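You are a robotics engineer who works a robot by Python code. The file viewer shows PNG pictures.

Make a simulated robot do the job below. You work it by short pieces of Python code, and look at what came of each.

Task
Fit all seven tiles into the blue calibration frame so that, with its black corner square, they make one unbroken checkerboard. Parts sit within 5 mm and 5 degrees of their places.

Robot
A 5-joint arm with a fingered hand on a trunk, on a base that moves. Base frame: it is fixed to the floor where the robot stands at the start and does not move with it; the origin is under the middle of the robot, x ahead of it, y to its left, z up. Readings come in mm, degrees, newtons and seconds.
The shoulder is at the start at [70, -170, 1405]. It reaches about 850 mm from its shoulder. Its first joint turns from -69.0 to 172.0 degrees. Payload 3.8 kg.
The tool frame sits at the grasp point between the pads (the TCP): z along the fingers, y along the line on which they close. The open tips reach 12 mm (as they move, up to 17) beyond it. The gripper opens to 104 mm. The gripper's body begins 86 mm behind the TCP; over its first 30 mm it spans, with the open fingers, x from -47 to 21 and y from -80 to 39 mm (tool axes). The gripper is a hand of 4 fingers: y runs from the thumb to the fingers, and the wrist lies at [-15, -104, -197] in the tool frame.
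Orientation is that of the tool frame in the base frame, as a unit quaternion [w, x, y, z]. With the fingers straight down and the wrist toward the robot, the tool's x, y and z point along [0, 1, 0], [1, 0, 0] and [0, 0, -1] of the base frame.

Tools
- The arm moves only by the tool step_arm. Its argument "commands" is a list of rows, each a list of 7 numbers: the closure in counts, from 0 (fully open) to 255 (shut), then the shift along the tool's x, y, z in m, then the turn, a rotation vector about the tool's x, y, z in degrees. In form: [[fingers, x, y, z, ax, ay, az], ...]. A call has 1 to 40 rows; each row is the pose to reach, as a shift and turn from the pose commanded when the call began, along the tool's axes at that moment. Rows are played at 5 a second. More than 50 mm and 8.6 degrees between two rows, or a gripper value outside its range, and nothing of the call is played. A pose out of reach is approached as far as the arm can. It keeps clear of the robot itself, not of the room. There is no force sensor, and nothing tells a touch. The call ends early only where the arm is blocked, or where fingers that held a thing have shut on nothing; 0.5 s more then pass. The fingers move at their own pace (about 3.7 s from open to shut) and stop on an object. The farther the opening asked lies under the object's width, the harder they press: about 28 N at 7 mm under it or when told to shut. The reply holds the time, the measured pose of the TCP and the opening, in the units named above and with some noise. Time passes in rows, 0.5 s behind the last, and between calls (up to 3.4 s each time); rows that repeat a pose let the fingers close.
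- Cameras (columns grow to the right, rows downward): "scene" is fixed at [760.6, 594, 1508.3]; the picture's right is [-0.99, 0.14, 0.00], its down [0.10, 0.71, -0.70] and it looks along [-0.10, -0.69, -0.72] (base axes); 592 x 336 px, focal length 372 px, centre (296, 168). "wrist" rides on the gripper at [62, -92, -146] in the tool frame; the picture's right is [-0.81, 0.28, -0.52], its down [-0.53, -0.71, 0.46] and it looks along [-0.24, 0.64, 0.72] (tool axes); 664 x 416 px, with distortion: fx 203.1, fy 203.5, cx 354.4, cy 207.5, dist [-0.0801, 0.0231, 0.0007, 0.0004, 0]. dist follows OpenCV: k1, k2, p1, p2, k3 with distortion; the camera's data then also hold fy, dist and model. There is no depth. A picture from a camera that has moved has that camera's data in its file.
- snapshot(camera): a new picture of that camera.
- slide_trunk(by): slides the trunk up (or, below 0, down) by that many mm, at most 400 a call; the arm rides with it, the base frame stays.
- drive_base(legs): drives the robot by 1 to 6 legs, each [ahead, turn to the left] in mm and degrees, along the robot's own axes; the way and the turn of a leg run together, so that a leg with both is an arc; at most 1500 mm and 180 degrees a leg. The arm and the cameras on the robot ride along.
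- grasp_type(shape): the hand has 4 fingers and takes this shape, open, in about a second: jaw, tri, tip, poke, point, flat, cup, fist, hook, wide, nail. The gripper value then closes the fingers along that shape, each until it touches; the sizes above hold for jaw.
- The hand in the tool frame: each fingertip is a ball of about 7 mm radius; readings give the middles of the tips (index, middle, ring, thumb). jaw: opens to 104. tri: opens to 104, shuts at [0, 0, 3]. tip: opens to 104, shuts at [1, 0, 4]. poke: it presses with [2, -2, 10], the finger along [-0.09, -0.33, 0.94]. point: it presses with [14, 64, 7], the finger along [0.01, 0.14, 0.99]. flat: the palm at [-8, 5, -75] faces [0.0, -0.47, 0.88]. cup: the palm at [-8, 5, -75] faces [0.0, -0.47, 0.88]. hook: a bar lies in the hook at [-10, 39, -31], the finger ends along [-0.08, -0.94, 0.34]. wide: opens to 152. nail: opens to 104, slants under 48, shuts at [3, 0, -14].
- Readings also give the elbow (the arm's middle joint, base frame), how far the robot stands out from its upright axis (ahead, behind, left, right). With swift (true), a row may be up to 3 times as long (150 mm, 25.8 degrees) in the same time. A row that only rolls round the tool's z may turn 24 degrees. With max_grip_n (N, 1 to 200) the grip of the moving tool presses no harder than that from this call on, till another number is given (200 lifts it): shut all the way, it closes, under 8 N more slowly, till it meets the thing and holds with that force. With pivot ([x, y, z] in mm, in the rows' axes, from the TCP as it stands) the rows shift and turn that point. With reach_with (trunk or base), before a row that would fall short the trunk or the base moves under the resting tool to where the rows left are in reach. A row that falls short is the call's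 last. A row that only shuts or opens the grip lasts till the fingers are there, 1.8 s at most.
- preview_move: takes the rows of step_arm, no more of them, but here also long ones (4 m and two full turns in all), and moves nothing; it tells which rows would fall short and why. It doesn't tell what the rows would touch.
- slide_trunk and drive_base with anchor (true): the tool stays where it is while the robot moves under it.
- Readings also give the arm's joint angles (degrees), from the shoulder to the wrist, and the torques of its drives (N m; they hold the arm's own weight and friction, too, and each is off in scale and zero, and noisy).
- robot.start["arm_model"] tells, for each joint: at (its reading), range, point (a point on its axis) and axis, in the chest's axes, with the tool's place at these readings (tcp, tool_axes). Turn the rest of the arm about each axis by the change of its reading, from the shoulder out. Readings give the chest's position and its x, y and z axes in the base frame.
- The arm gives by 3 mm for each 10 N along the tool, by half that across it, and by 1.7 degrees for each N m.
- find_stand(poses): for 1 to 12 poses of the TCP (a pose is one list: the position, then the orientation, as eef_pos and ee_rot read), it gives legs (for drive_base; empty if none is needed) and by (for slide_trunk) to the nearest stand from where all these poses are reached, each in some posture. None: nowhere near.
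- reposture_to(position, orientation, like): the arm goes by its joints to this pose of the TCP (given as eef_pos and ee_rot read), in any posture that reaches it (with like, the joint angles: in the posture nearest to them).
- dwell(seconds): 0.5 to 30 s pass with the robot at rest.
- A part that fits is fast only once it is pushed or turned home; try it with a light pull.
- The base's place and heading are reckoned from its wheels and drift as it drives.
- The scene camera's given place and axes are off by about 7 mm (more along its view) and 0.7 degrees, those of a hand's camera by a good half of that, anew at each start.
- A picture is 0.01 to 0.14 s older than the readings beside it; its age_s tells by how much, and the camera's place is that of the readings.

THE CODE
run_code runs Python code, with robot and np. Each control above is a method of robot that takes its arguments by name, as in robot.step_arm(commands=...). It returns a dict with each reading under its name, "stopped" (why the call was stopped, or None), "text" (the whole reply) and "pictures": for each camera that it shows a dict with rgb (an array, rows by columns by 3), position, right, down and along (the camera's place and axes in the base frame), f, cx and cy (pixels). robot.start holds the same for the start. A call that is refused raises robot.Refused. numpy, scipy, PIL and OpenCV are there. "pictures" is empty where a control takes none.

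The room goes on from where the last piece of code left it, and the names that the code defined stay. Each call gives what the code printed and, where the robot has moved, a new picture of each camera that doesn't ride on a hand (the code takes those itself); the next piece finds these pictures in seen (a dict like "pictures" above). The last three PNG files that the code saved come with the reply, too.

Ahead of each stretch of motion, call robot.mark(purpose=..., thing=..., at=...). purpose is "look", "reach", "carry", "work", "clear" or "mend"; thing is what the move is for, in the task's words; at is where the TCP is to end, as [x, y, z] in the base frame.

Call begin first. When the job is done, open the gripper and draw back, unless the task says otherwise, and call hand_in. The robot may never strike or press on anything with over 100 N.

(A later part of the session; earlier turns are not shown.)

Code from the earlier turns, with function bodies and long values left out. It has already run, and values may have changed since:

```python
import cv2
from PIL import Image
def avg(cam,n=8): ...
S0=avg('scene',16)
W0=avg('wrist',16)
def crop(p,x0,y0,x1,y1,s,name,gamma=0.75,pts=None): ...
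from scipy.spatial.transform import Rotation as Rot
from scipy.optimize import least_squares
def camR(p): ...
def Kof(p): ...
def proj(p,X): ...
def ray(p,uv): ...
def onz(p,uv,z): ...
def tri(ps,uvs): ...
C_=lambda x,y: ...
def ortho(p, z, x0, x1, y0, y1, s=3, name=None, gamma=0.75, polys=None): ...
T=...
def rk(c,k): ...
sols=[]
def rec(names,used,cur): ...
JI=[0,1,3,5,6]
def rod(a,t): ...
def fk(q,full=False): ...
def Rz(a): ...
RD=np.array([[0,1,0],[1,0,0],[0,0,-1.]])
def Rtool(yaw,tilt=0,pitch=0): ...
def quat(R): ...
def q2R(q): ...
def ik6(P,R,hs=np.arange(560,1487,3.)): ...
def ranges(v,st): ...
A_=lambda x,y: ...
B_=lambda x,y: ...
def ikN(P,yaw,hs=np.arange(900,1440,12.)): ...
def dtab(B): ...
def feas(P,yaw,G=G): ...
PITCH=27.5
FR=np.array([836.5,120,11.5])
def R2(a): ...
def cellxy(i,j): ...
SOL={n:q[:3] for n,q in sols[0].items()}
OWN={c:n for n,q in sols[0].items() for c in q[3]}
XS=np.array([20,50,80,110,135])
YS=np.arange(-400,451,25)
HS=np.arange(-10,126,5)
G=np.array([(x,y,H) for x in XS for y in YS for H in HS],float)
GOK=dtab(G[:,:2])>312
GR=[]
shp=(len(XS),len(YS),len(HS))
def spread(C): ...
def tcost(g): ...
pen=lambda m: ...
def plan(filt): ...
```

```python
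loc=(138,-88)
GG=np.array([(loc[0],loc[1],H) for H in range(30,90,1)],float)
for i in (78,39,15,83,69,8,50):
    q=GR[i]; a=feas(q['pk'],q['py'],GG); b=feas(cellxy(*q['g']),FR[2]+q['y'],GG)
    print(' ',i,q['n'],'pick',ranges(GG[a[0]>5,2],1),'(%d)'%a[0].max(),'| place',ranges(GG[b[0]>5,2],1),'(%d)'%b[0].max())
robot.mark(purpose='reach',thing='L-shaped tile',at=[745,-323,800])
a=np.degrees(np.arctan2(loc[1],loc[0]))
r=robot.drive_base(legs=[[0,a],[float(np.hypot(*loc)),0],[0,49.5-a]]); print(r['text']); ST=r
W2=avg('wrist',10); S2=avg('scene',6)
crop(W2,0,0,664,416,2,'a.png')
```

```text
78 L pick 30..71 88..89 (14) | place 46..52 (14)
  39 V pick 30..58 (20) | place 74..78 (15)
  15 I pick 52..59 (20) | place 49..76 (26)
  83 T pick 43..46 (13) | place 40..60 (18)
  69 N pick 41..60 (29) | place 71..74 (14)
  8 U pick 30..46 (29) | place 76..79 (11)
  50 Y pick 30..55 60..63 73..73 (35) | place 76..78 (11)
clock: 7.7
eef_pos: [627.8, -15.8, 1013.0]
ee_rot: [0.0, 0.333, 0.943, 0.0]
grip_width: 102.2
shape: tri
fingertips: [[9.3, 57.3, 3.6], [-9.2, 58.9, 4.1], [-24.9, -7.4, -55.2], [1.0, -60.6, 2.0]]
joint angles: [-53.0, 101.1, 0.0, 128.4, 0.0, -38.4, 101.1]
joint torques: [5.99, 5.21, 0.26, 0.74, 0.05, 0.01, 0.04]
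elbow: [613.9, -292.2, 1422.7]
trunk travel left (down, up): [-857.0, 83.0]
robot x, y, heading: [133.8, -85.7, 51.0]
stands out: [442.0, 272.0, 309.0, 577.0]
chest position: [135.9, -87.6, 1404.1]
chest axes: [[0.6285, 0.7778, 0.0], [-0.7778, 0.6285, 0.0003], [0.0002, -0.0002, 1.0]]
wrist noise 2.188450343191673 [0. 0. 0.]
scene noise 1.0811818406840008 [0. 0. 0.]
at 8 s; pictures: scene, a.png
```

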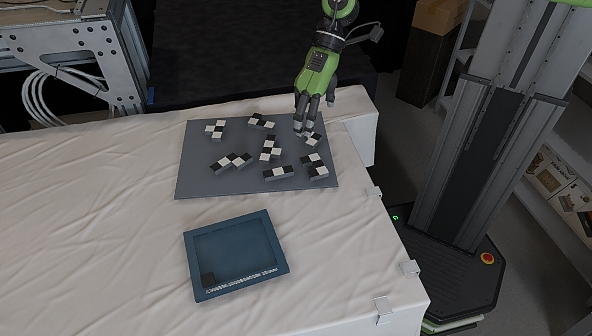

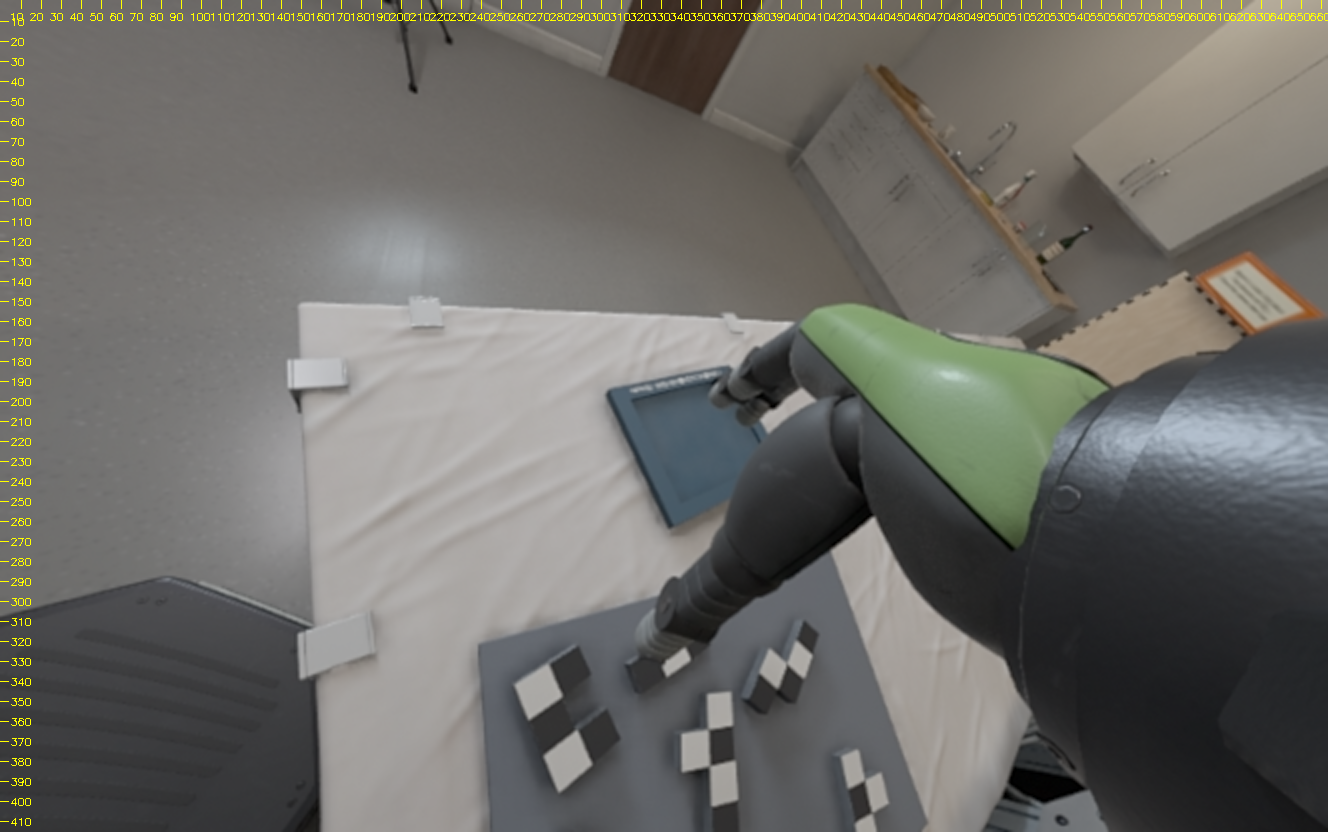

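```python
from scipy.ndimage import map_coordinates, spline_filter
SHN=['p','g','H','ox','oy','ix','iy','rim','gb','base']
PR=dict(p=27.5,g=.4,H=18.,ox=104.,oy=90.,ix=83.5,iy=69.8,rim=7.,gb=.4,base=4.,zm=754.5,zf=754.5,zero=0.,bs=0.,bw=0.)
def cf(**k):
    v=np.zeros(len(SHN))
    for a,b in k.items(): v[SHN.index(a)]=b
    return v
def tile_segs(n):
    t=T[n];cs=set(t['c']);S=[]
    for c in t['c']:
        blk=(c[0]+c[1]+t['b0'])%2==1
        for d in((1,0),(0,1),(-1,0),(0,-1)):
            inner=(c[0]+d[0],c[1]+d[1]) in cs
            if inner and blk: continue
            e=(-d[1],d[0]); g=0 if inner else 1
            for s0,s1 in((-.34,0),(0,.34)):
                pt=lambda s,top:np.array([cf(p=c[0]+d[0]/2+e[0]*s,g=-g*d[0]),cf(p=c[1]+d[1]/2+e[1]*s,g=-g*d[1]),cf(H=top)])
                S.append(dict(A=pt(s0,1),B=pt(s1,1),d=np.r_[d,0.],pol=1 if blk else -1,kind='in' if inner else 'out'))
                if not inner: S.append(dict(A=pt(s0,0),B=pt(s1,0),d=np.r_[d,0.],pol=0,kind='bot'))
    return S
def frame_segs():
    S=[]
    for d in((1,0),(0,1),(-1,0),(0,-1)):
        e=(-d[1],d[0]); ss=np.linspace(-.92,.92,11)
        for s0,s1 in zip(ss[:-1],ss[1:]):
            for kind,kx,ky,z in(('fo','ox','oy',cf(rim=1)),('fi','ix','iy',cf(rim=1)),('fb','ix','iy',cf()),('fob','ox','oy',cf(base=-1))):
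                pt=lambda s:np.array([cf(**{kx:d[0]+e[0]*s}),cf(**{ky:d[1]+e[1]*s}),z])
                S.append(dict(A=pt(s0),B=pt(s1),d=np.r_[d,0.],pol=0,kind=kind))
        for s0,s1 in((-.34,0),(0,.34)):
            for kind,top in(('k',1),('kb',0)):
                if kind=='kb' and sum(d)>0: continue
                pt=lambda s:np.array([cf(p=2.5+d[0]/2+e[0]*s,gb=-d[0]),cf(p=2+d[1]/2+e[1]*s,gb=-d[1]),cf(H=top)])
                S.append(dict(A=pt(s0),B=pt(s1),d=np.r_[d,0.],pol=1,kind=kind))
    return S
SEG={n:tile_segs(n) for n in T}; SEG['F']=frame_segs()
OBJ={}
def addobj(o,n,x,y,th,z,zv=None,tilt=False):
    PR[o+'.x'],PR[o+'.y'],PR[o+'.t']=float(x),float(y),float(th)
    if zv is not None: PR[z]=float(zv)
    if tilt: PR[o+'.a']=PR[o+'.b']=0.
    OBJ[o]=dict(n=n,k=[o+'.x',o+'.y',z,o+'.t']+([o+'.a',o+'.b'] if tilt else ['zero']*2))
for n,t in T.items(): addobj(n,n,*t['pose'],'zm')
addobj('F','F',*FR,'zf')
def opose(o,P):
    v=[P[k] for k in OBJ[o]['k']]; R=Rz(v[3])
    if v[4] or v[5]: R=R@Rot.from_rotvec(np.radians([v[4],v[5],0])).as_matrix()
    return np.array(v[:3]),R
K6=['x','y','z','a','b','c']
for m in('ms','mw'):
    for k in K6: PR[m+'.'+k]=0.
VW={}
def handmask(st):
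    m=np.zeros((416,664),np.uint8)
    cv2.fillPoly(m,[np.array([(664,150),(540,170),(470,160),(425,145),(392,158),(390,200),(374,220),(368,260),(440,275),(500,335),(515,416),(664,416)])],1)
    c=dict(W0); c['position']=RD.T@(W0['position']-[366,-338.2,1014.3])
    for k in('right','down','along'): c[k]=RD.T@W0[k]
    tips=proj(c,np.array(st['fingertips']))
    for i,kn,r0,r1 in((0,(392,182),9,16),(1,(395,200),9,14),(3,(390,250),12,36)):
        for s in np.linspace(0,1,25):
            q=tips[i]*(1-s)+np.array(kn)*s; cv2.circle(m,(int(q[0]),int(q[1])),int(r0*(1-s)+r1*s+2),1,-1)
    return m
GAM=2.2
def addview(name,p,cam,objs,st=None,stand=None,mask=None):
    lin=((np.clip(p['rgb'],0,255)/255)**GAM).mean(2)
    VW[name]=dict(p=p,cam=cam,objs=list(objs),lin=spline_filter(lin,3),st=st,stand=stand,mask=handmask(st) if cam=='w' else mask,R=camR(p))
    for k in K6: PR[name+'.'+k]=0.
    if stand:
        for k in 'xyc': PR.setdefault(stand+'.'+k,0.)
def vcam(name,P=None):
    P=P or PR; v=VW[name]; p=v['p']; R=v['R']; pos=p['position']
    m=np.array([P['m'+v['cam']+'.'+k] for k in K6]); pos=pos+R@m[:3]; R=R@Rot.from_rotvec(np.radians(m[3:])).as_matrix()
    if v['cam']=='w':
        e=np.array([P[name+'.'+k] for k in K6]); c=np.array(v['st']['eef_pos']); Q=Rot.from_rotvec(np.radians(e[3:])).as_matrix()
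        pos=c+Q@(pos-c)+e[:3]; R=Q@R
        if v['stand']:
            s=v['stand']; Q=Rz(P[s+'.c']); c=np.array([135,-87,0.]); pos=c+Q@(pos-c)+[P[s+'.x'],P[s+'.y'],0]; R=Q@R
    q=dict(p); q['position']=pos; q['right'],q['down'],q['along']=R.T; return q
def blocked(X,C,objs):
    out=np.zeros(len(X),bool)
    for o in objs:
        t,R=opose(o,PR); n=OBJ[o]['n']; x=(X-t)@R; d=(C-t)@R-x; h=PR['p']/2-PR['g']-.3
        bx=[(np.r_[np.array(c)*PR['p']-h,0],np.r_[np.array(c)*PR['p']+h,PR['H']-.3]) for c in (T[n]['c'] if n!='F' else [(2.5,2)])]
        if n=='F':
            ix,iy,ox,oy,z=PR['ix']+.3,PR['iy']+.3,PR['ox']-.3,PR['oy']-.3,PR['rim']-.3
            bx+=[(np.array([a,b,-9]),np.array([c,e,z])) for a,b,c,e in((-ox,-oy,ox,-iy),(-ox,iy,ox,oy),(-ox,-oy,-ix,oy),(ix,-oy,ox,oy))]
        for lo,hi in bx:
            a=(lo-x)/d;b=(hi-x)/d; t0=np.minimum(a,b).max(1);t1=np.maximum(a,b).min(1); out|=(t1>np.maximum(t0,0))
    return out
def measure(name,w=2.5,kinds=None):
    v=VW[name];c=vcam(name);sh=np.array([PR[k] for k in SHN]);obs=[];Hh,Ww=v['lin'].shape
    ns=np.arange(-w-2.25,w+2.3,.25)
    for o in v['objs']:
        t,R=opose(o,PR); S=SEG[OBJ[o]['n']]
        A=np.array([s['A']@sh for s in S])@R.T+t;B=np.array([s['B']@sh for s in S])@R.T+t;D=np.array([s['d'] for s in S])@R.T
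        M=(A+B)/2; a,b,m,m2=proj(c,A),proj(c,B),proj(c,M),proj(c,M+D*.5)
        bl=blocked(A,c['position'],v['objs'])|blocked(B,c['position'],v['objs'])
        oth=[x for x in v['objs'] if x!=o]
        bl|=blocked(M+D*2,c['position'],oth)|blocked(M-D*2,c['position'],oth)
        dv=M-c['position']; front=dv@c['along']/np.linalg.norm(dv,axis=1)>.42
        for i,s in enumerate(S):
            kd=s['kind']
            if bl[i] or not front[i] or (kinds and kd not in kinds): continue
            facing=-(dv[i]@D[i])>0
            if kd in('bot','fob','kb') and not facing: continue
            if kd=='fb' and facing: continue
            tg=b[i]-a[i];L=np.linalg.norm(tg);tg/=L;n=np.array([-tg[1],tg[0]])
            if n@(m2[i]-m[i])<0:n=-n
            dz={'out':-PR['H'],'bot':PR['H'],'k':-PR['H'],'kb':PR['H'],'fo':-PR['rim']-PR['base'],'fob':PR['rim']+PR['base'],'fi':-PR['rim'],'fb':PR['rim'],'in':0}[kd]
            wall=(not facing) if kd in('fi','fb') else facing
            if dz and wall and abs((proj(c,M[i]+[0,0,dz])[0]-m[i])@n)<3: continue
            pol=s['pol']
            if kd=='fo': pol=0 if facing else 1
            if kd=='fob': pol=1
            if kd=='k' and facing: pol=0
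            ts=np.linspace(-L/2,L/2,max(3,int(L*1.5)))
            Q=m[i]+ts[:,None,None]*tg+ns[None,:,None]*n
            if Q.min()<1 or Q[...,0].max()>Ww-2 or Q[...,1].max()>Hh-2: continue
            if v['mask'] is not None and v['mask'][Q[:,6:-6,1].astype(int),Q[:,6:-6,0].astype(int)].any(): continue
            pr=map_coordinates(v['lin'],[Q[...,1],Q[...,0]],order=3,prefilter=False).mean(0)
            g=np.gradient(pr); gg=np.abs(g) if pol==0 else g*pol
            k=8+np.argmax((gg*np.exp(-.5*(ns/w/1.2)**2))[8:-8])
            if k in(8,len(ns)-9) or gg[k]<=0: continue
            sg=np.sign(g[k]); gg=g*sg; x=ns[k]
            for _ in range(6):
                ww=np.clip(gg,0,None)*np.exp(-.5*((ns-x)/1.2)**2); x=(ww*ns).sum()/ww.sum()
            lo,hi=np.interp([x-1.6,x+1.6],ns,pr); con=abs(max(hi,0)**(1/GAM)-max(lo,0)**(1/GAM))*255
            if con<6: continue
            obs.append(dict(o=o,C=(s['A']+s['B'])/2,uv=m[i]+n*x,n=n,sg=sg*abs(hi-lo)/(hi+lo),sig=np.hypot(.12,3/con)*(1.5 if kd in('bot','fob','fb','kb') else 1),kind=kd,d=s['d'],facing=facing))
    v['obs']=obs; v['grp']={o:{k:np.array([b[k] for b in obs if b['o']==o]) for k in('C','uv','n','sg','sig','kind','d','facing')} for o in {b['o'] for b in obs}}
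def vres(name,P,raw=False):
    v=VW[name];c=vcam(name,P);sh=np.array([P[k] for k in SHN]);out={}
    for o,g in v['grp'].items():
        t,R=opose(o,P); r=((proj(c,(g['C']@sh)@R.T+t)-g['uv'])*g['n']).sum(1)-P['b'+v['cam']]*g['sg']
        out[o]=r if raw else r/g['sig']
    return out
PRI={}
for k in K6: PRI['ms.'+k]=(0,7 if k in'xyz' else .6); PRI['mw.'+k]=(0,3 if k in'xyz' else .35)
for k in SHN: PRI[k]=(PR[k],3)
def prior(k):
    if k in PRI: return PRI[k]
    a,_,b=k.partition('.')
    if a in VW: return (0,.3 if b in'xyz' else .08)
    if a.startswith('st'): return (0,4 if b in'xy' else 1)
    return None
EXTRA=[]
def solve(views,free,show=True):
    pri=[(i,)+prior(k) for i,k in enumerate(free) if prior(k)]
    x0=np.array([PR[k] for k in free])
    def f(x):
        P=dict(PR);P.update(zip(free,x))
        r=np.concatenate([r for n in views for r in vres(n,P).values()])
        r=np.sign(r)*np.sqrt(4*np.log1p(r*r/4))
        return np.r_[r,[(x[i]-m)/s for i,m,s in pri],(x-x0)/300,[y for e in EXTRA for y in e(P)]]
    def jac(x):
        f0=f(x); return np.array([(f(x+np.eye(len(x))[i]*1e-3)-f0)/1e-3 for i in range(len(x))]).T
    s=least_squares(f,x0,jac,method='lm',max_nfev=12,ftol=1e-4); PR.update(zip(free,s.x))
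    sd=np.sqrt(np.diag(np.linalg.inv(s.jac.T@s.jac)))
    if show:
        print(' '.join('%s=%.2f(%.2f)'%(k,a,b) for k,a,b in zip(free,s.x,sd) if k.partition('.')[0] not in VW))
        print({n:(len(VW[n]['obs']),round(1.48*float(np.median(np.abs(np.concatenate(list(vres(n,PR,True).values()))))),2)) for n in views})
    return dict(zip(free,sd))
def overlay(name,box,s,fn,gamma=.6):
    v=VW[name];c=vcam(name);x0,y0,x1,y1=box;sh=np.array([PR[k] for k in SHN])
    im=cv2.resize(v['p']['rgb'][y0:y1,x0:x1].astype(np.float32),None,fx=s,fy=s,interpolation=cv2.INTER_CUBIC)
    im=(255*(np.clip(im,0,255)/255)**gamma).astype(np.uint8).copy()
    F=lambda q:tuple(int(a) for a in np.clip((q-[x0,y0]+.5)*s*16-8,-1e6,1e6))
    for o in v['objs']:
        t,R=opose(o,PR);S=[q for q in SEG[OBJ[o]['n']] if q['kind'] in('in','out','fo','fi','k')]
        A=np.array([q['A']@sh for q in S])@R.T+t;B=np.array([q['B']@sh for q in S])@R.T+t
        for a,b,bl in zip(proj(c,A),proj(c,B),blocked(A,c['position'],v['objs'])):
            if not bl: cv2.line(im,F(a),F(b),(255,0,0),1,cv2.LINE_AA,4)
    for b in v.get('obs',[]): cv2.circle(im,F(b['uv']),24,(0,255,0),-1,cv2.LINE_AA,4)
    Image.fromarray(im).save(fn)
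ALL=list(T)+['F']
addview('S0',S0,'s',ALL); addview('W0',W0,'w',ALL,robot.start); addview('W2',W2,'w',ALL,ST,'st1')
ok3=lambda os:[o+'.'+k for o in os for k in 'xyt']
k6=lambda *ms:[m+'.'+k for m in ms for k in K6]
kst=lambda *ms:[m+'.'+k for m in ms for k in 'xyc']
vs=['S0','W0','W2']
for it,w in enumerate((3,2.5,1.5,1.2)):
    for n in vs: measure(n,w,None if it>1 else ('in','out','fo','k'))
    solve(vs,ok3(ALL)+['zm','zf']+kst('st1')+k6('ms')+(SHN+['bs','bw']+k6('mw') if it>1 else []),it==3)
overlay('S0',(170,105,345,310),6,'a.png');overlay('W2',(230,170,470,416),5,'b.png')
```

```text
U.x=602.94(3.05) U.y=-148.76(2.71) U.t=12.75(0.26) I.x=683.26(3.37) I.y=-113.06(2.85) I.t=8.79(0.32) V.x=581.64(3.03) V.y=-234.86(2.81) V.t=-41.25(0.38) Y.x=717.40(3.59) Y.y=-250.26(3.11) Y.t=-17.32(0.27) N.x=795.01(3.91) N.y=-178.48(3.18) N.t=35.84(0.27) L.x=715.11(3.65) L.y=-311.15(3.26) L.t=-26.79(0.34) T.x=870.91(4.39) T.y=-314.39(3.64) T.t=-12.46(0.30) F.x=838.16(4.18) F.y=116.64(3.45) F.t=11.61(0.24) zm=755.29(3.97) zf=757.78(3.97) st1.x=3.94(2.24) st1.y=0.47(2.36) st1.c=-0.13(0.03) ms.x=1.32(4.42) ms.y=-1.65(3.52) ms.z=2.32(5.27) ms.a=-0.11(0.05) ms.b=-0.11(0.17) ms.c=0.28(0.17) p=27.84(0.18) g=0.43(0.04) H=15.46(0.21) ox=104.28(0.66) oy=89.12(0.57) ix=83.68(0.64) iy=76.22(0.50) rim=5.31(0.30) gb=-0.26(0.20) base=11.65(0.36) bs=0.06(0.01) bw=-0.06(0.01) mw.x=0.53(2.63) mw.y=0.23(2.68) mw.z=-0.04(2.68) mw.a=-0.22(0.12) mw.b=0.05(0.11) mw.c=0.19(0.17)
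{'S0': (242, 0.1), 'W0': (220, 0.08), 'W2': (149, 0.1)}
at 8 s; pictures: a.png, b.png
```

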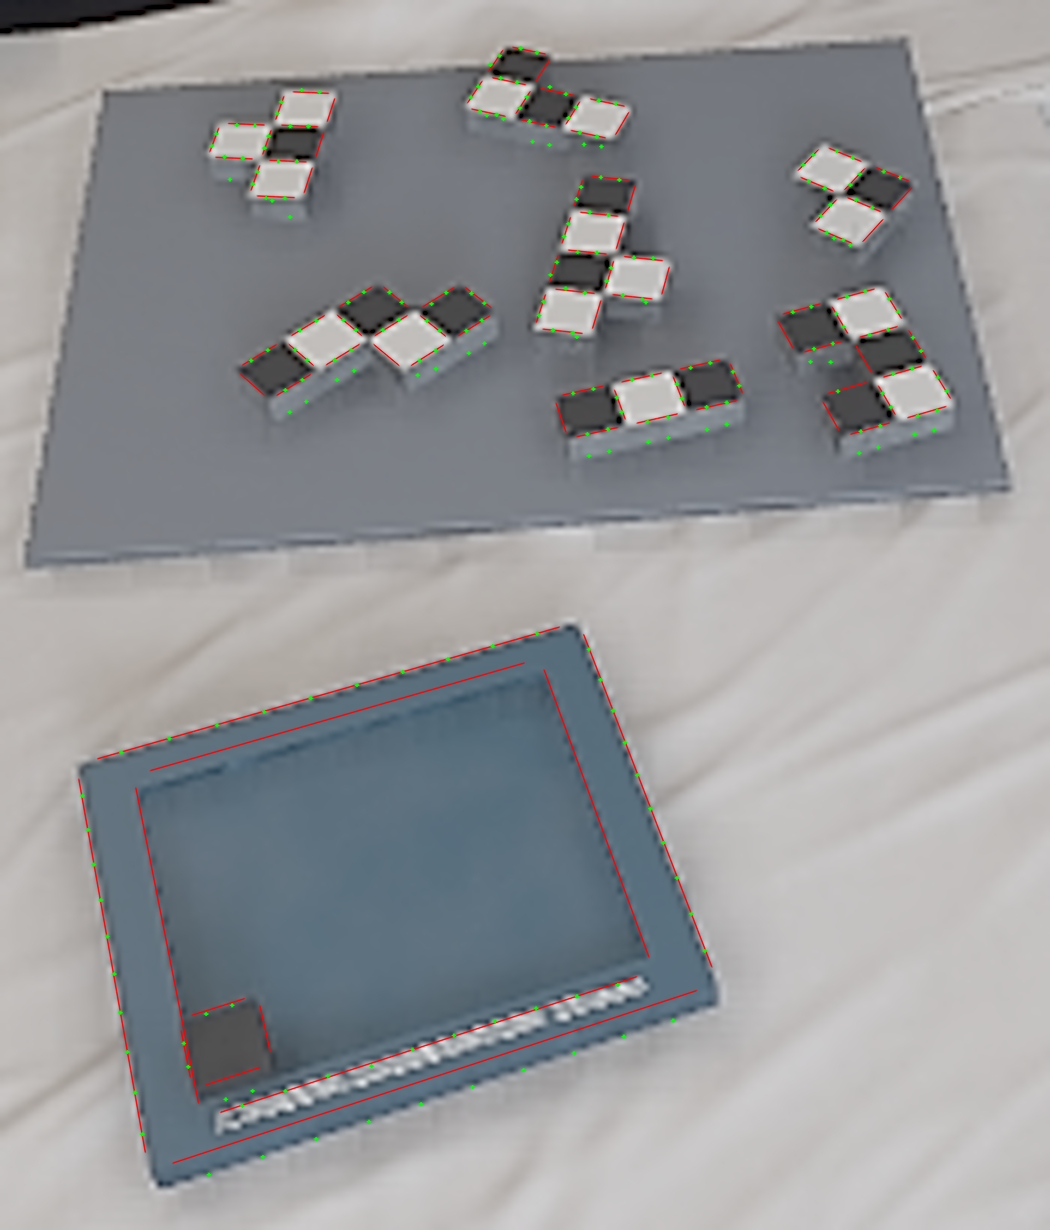

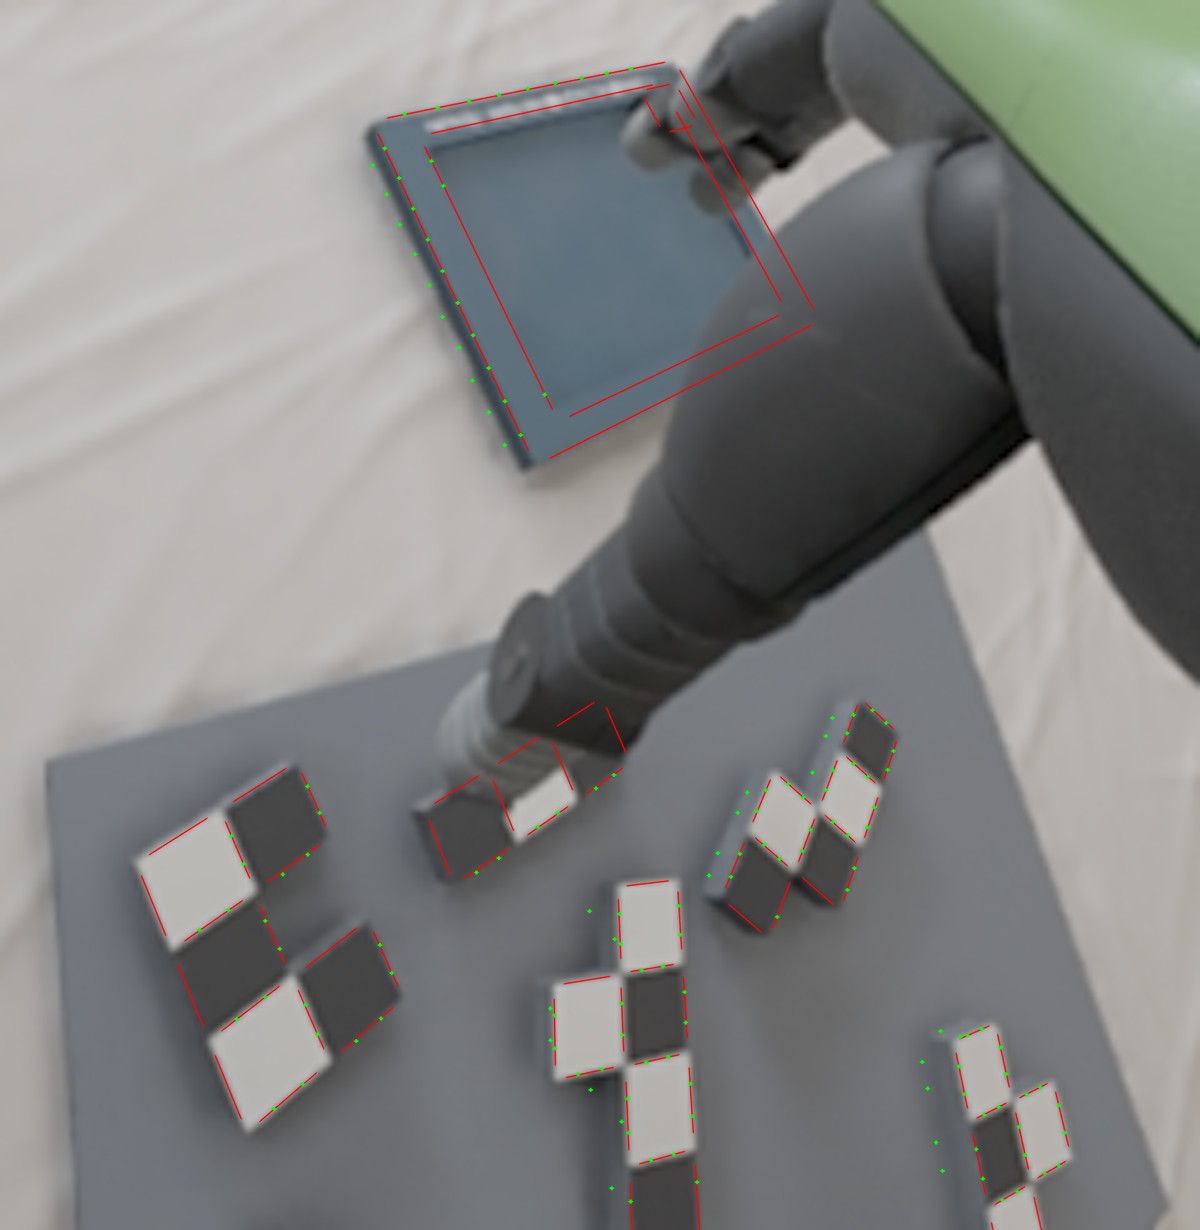

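```python
PR.update(iy=70.2,ix=84.2,base=7,gb=.4)
EXTRA[:]=[lambda P:[(P['ix']-P['iy']-P['p']/2)/.02,(P['ox']-P['oy']-P['p']/2)/.5]]
def chest(st=None):
    st=st or ST; R=np.array(st['chest axes']).T; u,_,vt=np.linalg.svd(R); return np.array(st['chest position']),u@vt
def qnow(): return np.array(ST['joint angles'])[JI]
def ikw(P,R,near=None,H=None,all_=False):
    c,C=chest()
    if H is not None: C=Rz(H)
    s=ik6(C.T@(np.array(P)-c)+[0,0,c[2]],C.T@R,np.arange(900,1487,2.))
    if all_: return s
    near=qnow() if near is None else near
    return min(s,key=lambda a:np.abs(a[0]-near).sum())[:2]
def fkw(q):
    c,C=chest();p,R=fk(q); return c+C@p,C@R
GRIP=0
def cnt(w): return float(np.clip(255*(1-w/104),0,255))
def rows_q(Q,grip=None,vmax=38,wmax=7,g0=0.,g1=.8):
    """Q: dense joint path; resampled with eased timing"""
    F=[fk(q) for q in Q]
    d=[max(np.linalg.norm(a[0]-b[0])/vmax,np.degrees(Rot.from_matrix(a[1].T@b[1]).magnitude())/wmax,np.abs(qa-qb).max()/10) for a,b,qa,qb in zip(F[:-1],F[1:],Q[:-1],Q[1:])]
    s=np.r_[0,np.cumsum(d)]; n=int(np.ceil(s[-1]))+(2 if s[-1]>1 else 0)
    v=np.minimum(1,np.minimum(np.arange(1,n+1),np.arange(n,0,-1))/3.); u=np.cumsum(v)/v.sum()*s[-1]
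    p0,R0_=F[0];rows=[]
    for i,x in enumerate(u):
        q=np.array([np.interp(x,s,Q[:,j]) for j in range(5)]);p,R=fk(q)
        g=GRIP if grip is None or (i+1)/n<g0 else grip
        rows.append([float(g),*map(float,R0_.T@(p-p0)/1000),*map(float,np.degrees(Rot.from_matrix(R0_.T@R).as_rotvec()))])
    return rows
def lin(qa,qb,n=60): return qa+(qb-qa)*np.linspace(0,1,n)[:,None]
def ypr(R):
    M=R@RD.T; return Rot.from_matrix(M).as_euler('ZXY',degrees=True)
def showpath(Q):
    c,C=chest()
    for q in Q[np.linspace(0,len(Q)-1,7).astype(int)]:
        p,R=fkw(q); print(p.round(),ypr(R).round(1),q.round(),'elbow',(c+C@fk(q,True)[2][2]).round())
def upd(r):
    global ST
    ST=r; p,R=fkw(qnow())
    print('t',r['clock'],'stopped',r['stopped'],'pos',r['eef_pos'],'ypr',ypr(q2R(r['ee_rot'])),'fk',p,ypr(R),'w',r['grip_width'],'h',r['chest position'][2],'H',r['robot x, y, heading'][2],'tq',np.array(r['joint torques'])[JI])
    return r
def step(rows,**k):
    global GRIP
    r=robot.step_arm(commands=rows,**k); GRIP=rows[-1][0]; return upd(r)
GP={'L':((5,2.1),0,3),'V':((1,3.5),-90,2),'I':((0,1.7),0,1),'T':((1,0),0,1),'N':((3,.5),-90,0),'U':((2,3.5),-90,3),'Y':((2.9,2.5),-90,3)}
def gloc(n):
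    g,y,k=GP[n]; return np.array(rk(np.array(g)-SOL[n][1:],-k))*PR['p'],y-90*k
def w2r(P,yaw,stand):
    Q=Rz(PR[stand+'.c']);c=np.array([135,-87,0.]); return c+Q.T@(np.array(P)-c-[PR[stand+'.x'],PR[stand+'.y'],0]),(yaw-PR[stand+'.c']+180)%360-180
def pickpose(n,stand,dz=3):
    t,R=opose(n,PR);l,y=gloc(n); return w2r(t+R@np.r_[l,PR['H']+dz],PR[n+'.t']+y,stand)
P,yaw=pickpose('L','st1'); print(P,yaw,ikw(P,Rtool(yaw),all_=True))
q,h=ikw(P,Rtool(yaw)); Q=lin(qnow(),q); showpath(Q); rows=rows_q(Q,cnt(46)); print(len(rows),robot.preview_move(commands=rows)['text'])
```

```text
[ 734.05 -321.6   773.75] 63.33582699387398 [(array([-55.91,  72.84,  61.14,  36.54,  62.84]), np.float64(1272.5117438882655), array([   3.6 , -493.67, 1191.99]))]
[ 628.  -15. 1013.] [51.1  0.  -0. ] [-53. 101. 128. -38. 101.] elbow [ 615. -295. 1420.]
[664. -40. 986.] [53.   0.   0.6] [-53.  97. 118. -27.  95.] elbow [ 605. -313. 1404.]
[699. -80. 961.] [55.1  0.1  1. ] [-54.  92. 107. -14.  89.] elbow [ 592. -332. 1387.]
[ 726. -130.  939.] [57.2  0.2  1.1] [-54.  87.  95.  -2.  82.] elbow [ 578. -350. 1370.]
[ 741. -189.  923.] [59.3  0.2  0.9] [-55.  82.  84.  11.  76.] elbow [ 561. -366. 1354.]
[ 745. -254.  911.] [61.4  0.2  0.6] [-55.  78.  73.  24.  69.] elbow [ 542. -382. 1338.]
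[ 734. -322.  906.] [63.3 -0.   0. ] [-56.  73.  61.  37.  63.] elbow [ 522. -395. 1323.]
12 every row is in reach
fingertips at the last pose, as now bent (base frame): [[752.0, -266.0, 903.0], [768.0, -273.0, 902.0], [753.0, -339.0, 961.0], [707.0, -375.0, 904.0]]
at 8 s; pictures: scene
```

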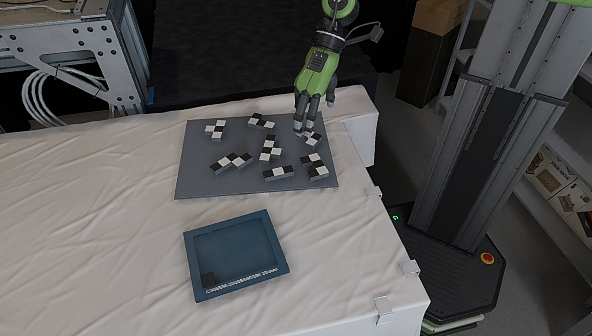

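```python
def avg(cam,n=8):
    ps=[robot.snapshot(camera=cam)['pictures'][cam] for i in range(n)]
    p=dict(ps[-1]); p['rgb']=np.mean([q['rgb'].astype(np.float32) for q in ps],0); return p
robot.mark(purpose='reach',thing='L-shaped tile',at=[float(x) for x in P])
r=step(rows); print(r['fingertips'],r['joint angles'])
addview('W3',avg('wrist'),'w',ALL,ST,'st1')
r=upd(robot.slide_trunk(by=float(812-ST['eef_pos'][2]))); print(r['fingertips'])
addview('W4',avg('wrist'),'w',ALL,ST,'st1'); S4=avg('scene',4)
overlay('W3',(150,60,550,400),3,'a.png');overlay('W4',(150,60,550,400),3,'b.png')
```

```text
t 10.5 stopped None pos [732.0, -323.7, 904.9] ypr [63.54  0.47 -0.01] fk [ 732.04 -322.48  905.92] [63.53  0.35  0.  ] w 46.7 h 1403.3 H 50.9 tq [-1.13  7.15 -1.29  0.19  0.04]
[[9.3, 30.5, 3.8], [-8.9, 29.8, 4.0], [-24.9, -7.4, -55.2], [-0.1, -31.7, 3.3]] [-56.1, 73.0, 0.0, 60.8, 0.0, 37.3, 63.0]
t 12.1 stopped None pos [732.7, -322.3, 814.0] ypr [63.4   0.11  0.03] fk [ 734.07 -322.74  813.53] [63.44  0.02  0.04] w 46.7 h 1311.5 H 50.9 tq [-0.98  6.4  -1.3   0.24  0.  ]
[[9.3, 30.5, 3.8], [-8.9, 29.8, 4.0], [-24.9, -7.4, -55.2], [-0.1, -31.7, 3.3]]
at 12 s; pictures: scene, a.png, b.png
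```

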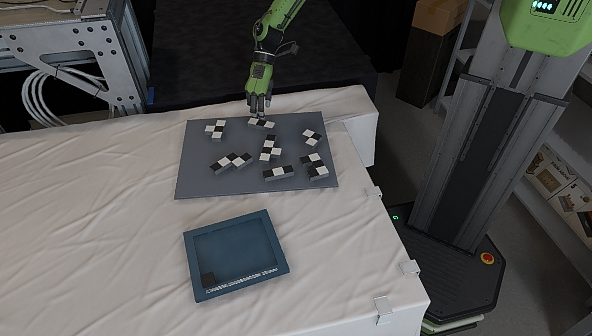

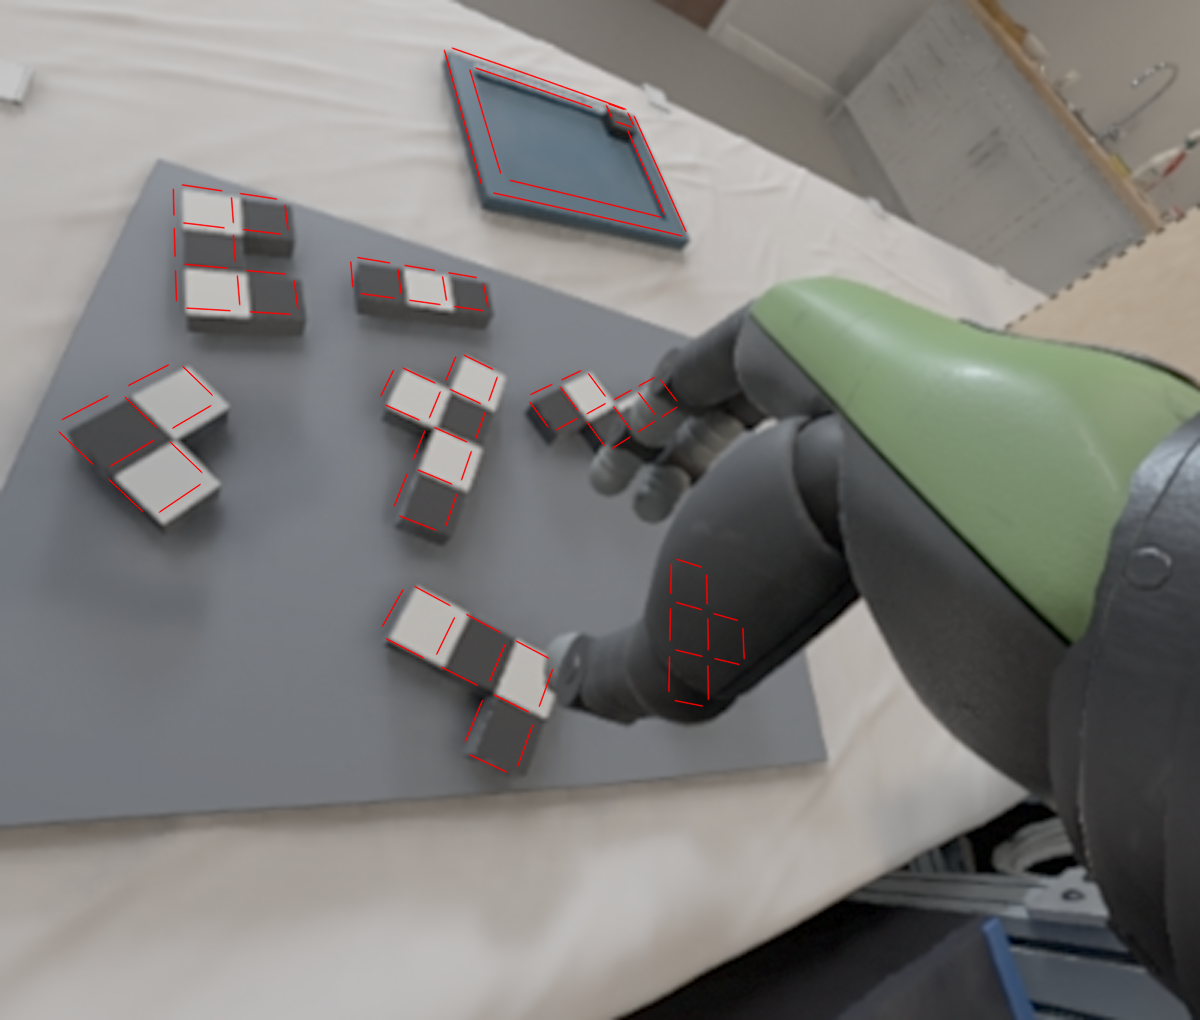

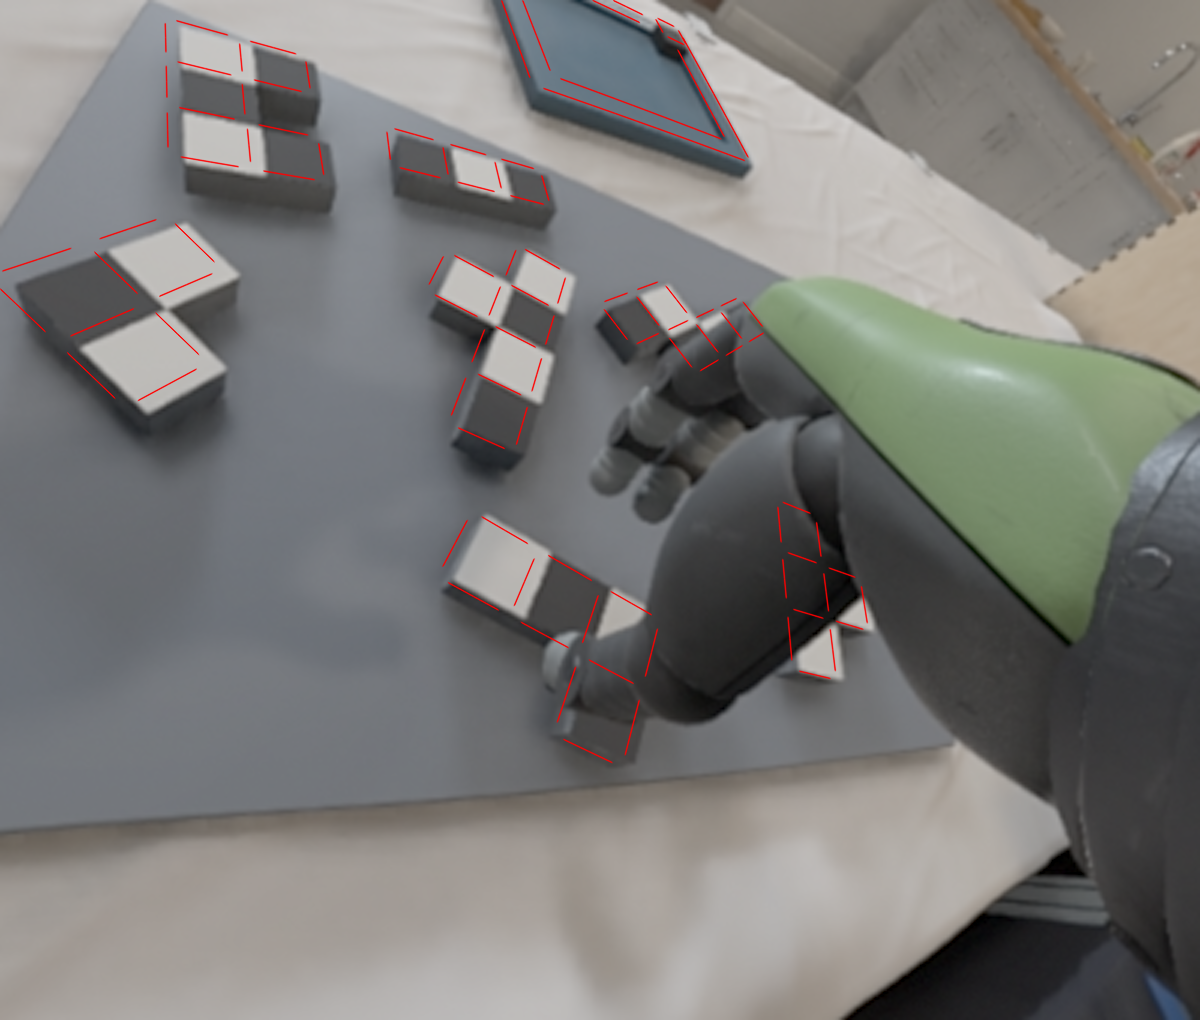

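```python
MP=RD.T@(W0['position']-[366,-338.2,1014.3]); MR=RD.T@camR(W0)
def toolof(p):
    R=camR(p)@MR.T; return p['position']-R@MP,R
def camtool(P=None):
    P=P or PR; m=np.array([P['mw.'+k] for k in K6]); c=dict(W0); c['position']=MP+MR@m[:3]
    c['right'],c['down'],c['along']=(MR@Rot.from_rotvec(np.radians(m[3:])).as_matrix()).T; return c
def vtool(name,P=None):
    c=vcam(name,P);ct=camtool(P);R=camR(c)@camR(ct).T; return c['position']-R@ct['position'],R
def handmask(st):
    m=np.zeros((416,664),np.uint8)
    cv2.fillPoly(m,[np.array([(664,150),(540,170),(470,160),(425,147),(394,156),(390,200),(374,220),(368,260),(440,275),(500,335),(515,416),(664,416)])],1)
    tips=proj(camtool(),np.array(st['fingertips'])); a=np.clip((st['grip_width']-46)/56,-1,1)
    ch=[[(tips[0],8),(tips[0]+[12,-20],11),((378+2*a,183),13),((398,172),14)],[(tips[1],9),(tips[1]+[14,-18],12),((398,198),13)],
        [(tips[3],11),((347-8*a,286+20*a),17),((381-17*a,279+6*a),25),((398,245),35)]]
    for c in ch:
        for (p0,r0),(p1,r1) in zip(c[:-1],c[1:]):
            for s in np.linspace(0,1,12):
                q=np.array(p0)*(1-s)+np.array(p1)*s; cv2.circle(m,(int(round(q[0])),int(round(q[1]))),int(r0*(1-s)+r1*s+1),1,-1)
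    return m
for n in('W3','W4'):
    VW[n]['mask']=handmask(VW[n]['st']); p,R=toolof(VW[n]['p']); print(n,p,ypr(R),VW[n]['p']['age_s'])
    for k in K6: PRI[n+'.'+k]=(0,5 if k in'xyz' else .5)
    for w in(6,4,2,1.5):
        measure(n,w,('in','out') if w>2 else None); solve([n],k6(n),False)
    print([round(PR[k],2) for k in k6(n)])
    for k in K6: PRI[n+'.'+k]=(0,.7 if k in'xyz' else .15)
vs=['S0','W0','W2','W3','W4']
for it in range(2):
    for n in vs: measure(n,1.5)
    solve(vs,ok3(ALL)+['zm','zf']+kst('st1')+k6('ms')+SHN+['bs','bw']+k6('mw',*vs[1:]),it==1)
for n in vs[1:]: print(n,[round(PR[k],2) for k in k6(n)])
def tipsview(p,st,fn,box=(300,170,400,340),s=7):
    x0,y0,x1,y1=box
    im=cv2.resize(p['rgb'][y0:y1,x0:x1].astype(np.float32),None,fx=s,fy=s,interpolation=cv2.INTER_CUBIC)
    im=(255*(np.clip(im,0,255)/200).clip(0,1)**.7).astype(np.uint8).copy(); c=camtool()
    for i in(0,1,3):
        t=np.array(st['fingertips'][i]);d=t-c['position'];d/=np.linalg.norm(d);a=np.cross(d,[1,0,0]);a/=np.linalg.norm(a);b=np.cross(d,a)
        th=np.linspace(0,6.283,40)[:,None];q=proj(c,t+7*(a*np.cos(th)+b*np.sin(th)))
        cv2.polylines(im,[((q-[x0,y0]+.5)*s*16).astype(np.int32)],True,(255,0,0),1,cv2.LINE_AA,4)
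    if fn: Image.fromarray(im).save(fn)
    return im
Image.fromarray(np.hstack([tipsview(VW[n]['p'],VW[n]['st'],None) for n in('W2','W4')])).save('a.png')
overlay('W4',(140,20,450,340),4,'b.png')
crop(S4,235,80,295,140,14,'c.png',pts=proj(vcam('S0'),vtool('W4')[0]+np.array(ST['fingertips'])@vtool('W4')[1].T))
```

```text
W3 [ 732.82 -323.29  906.72] [63.62  0.19  0.11] 0.019
[np.float64(-5.42), np.float64(1.16), np.float64(0.09), np.float64(0.19), np.float64(-0.11), np.float64(-0.14)]
W4 [ 733.4  -321.8   814.43] [63.42  0.07 -0.  ] 0.046
[np.float64(-5.82), np.float64(0.2), np.float64(0.98), np.float64(0.05), np.float64(-0.15), np.float64(-0.07)]
U.x=606.73(2.02) U.y=-144.48(2.08) U.t=13.37(0.15) I.x=686.95(2.03) I.y=-107.79(2.11) I.t=9.44(0.21) V.x=586.44(1.97) V.y=-230.98(2.03) V.t=-40.85(0.16) Y.x=722.90(1.92) Y.y=-245.25(2.04) Y.t=-16.64(0.16) N.x=800.16(1.96) N.y=-172.29(2.11) N.t=36.43(0.18) L.x=721.29(1.89) L.y=-306.53(2.01) L.t=-26.03(0.17) T.x=878.04(1.89) T.y=-308.15(2.09) T.t=-11.80(0.22) F.x=840.15(2.29) F.y=124.48(2.34) F.t=12.25(0.14) zm=752.97(2.87) zf=755.20(2.87) st1.x=3.76(2.20) st1.y=1.28(2.21) st1.c=-0.11(0.10) ms.x=7.58(3.17) ms.y=2.78(2.68) ms.z=-5.25(3.10) ms.a=-0.13(0.04) ms.b=-0.62(0.10) ms.c=-0.14(0.10) p=27.99(0.06) g=0.50(0.03) H=16.50(0.11) ox=104.80(0.21) oy=89.72(0.18) ix=83.91(0.28) iy=69.92(0.27) rim=6.36(0.15) gb=0.03(0.15) base=10.47(0.18) bs=0.07(0.01) bw=-0.04(0.01) mw.x=1.08(2.35) mw.y=-2.60(2.31) mw.z=1.88(2.45) mw.a=0.12(0.08) mw.b=-0.10(0.08) mw.c=-0.26(0.09)
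{'S0': (240, 0.1), 'W0': (228, 0.09), 'W2': (151, 0.1), 'W3': (201, 0.09), 'W4': (195, 0.09)}
W0 [np.float64(0.02), np.float64(0.01), np.float64(0.31), np.float64(0.03), np.float64(0.08), np.float64(0.05)]
W2 [np.float64(0.14), np.float64(0.04), np.float64(-0.3), np.float64(-0.05), np.float64(0.01), np.float64(0.04)]
W3 [np.float64(-0.08), np.float64(0.41), np.float64(-0.21), np.float64(0.1), np.float64(0.06), np.float64(-0.14)]
W4 [np.float64(-0.57), np.float64(-0.59), np.float64(0.23), np.float64(-0.04), np.float64(0.01), np.float64(-0.05)]
at 12 s; pictures: a.png, b.png, c.png
```

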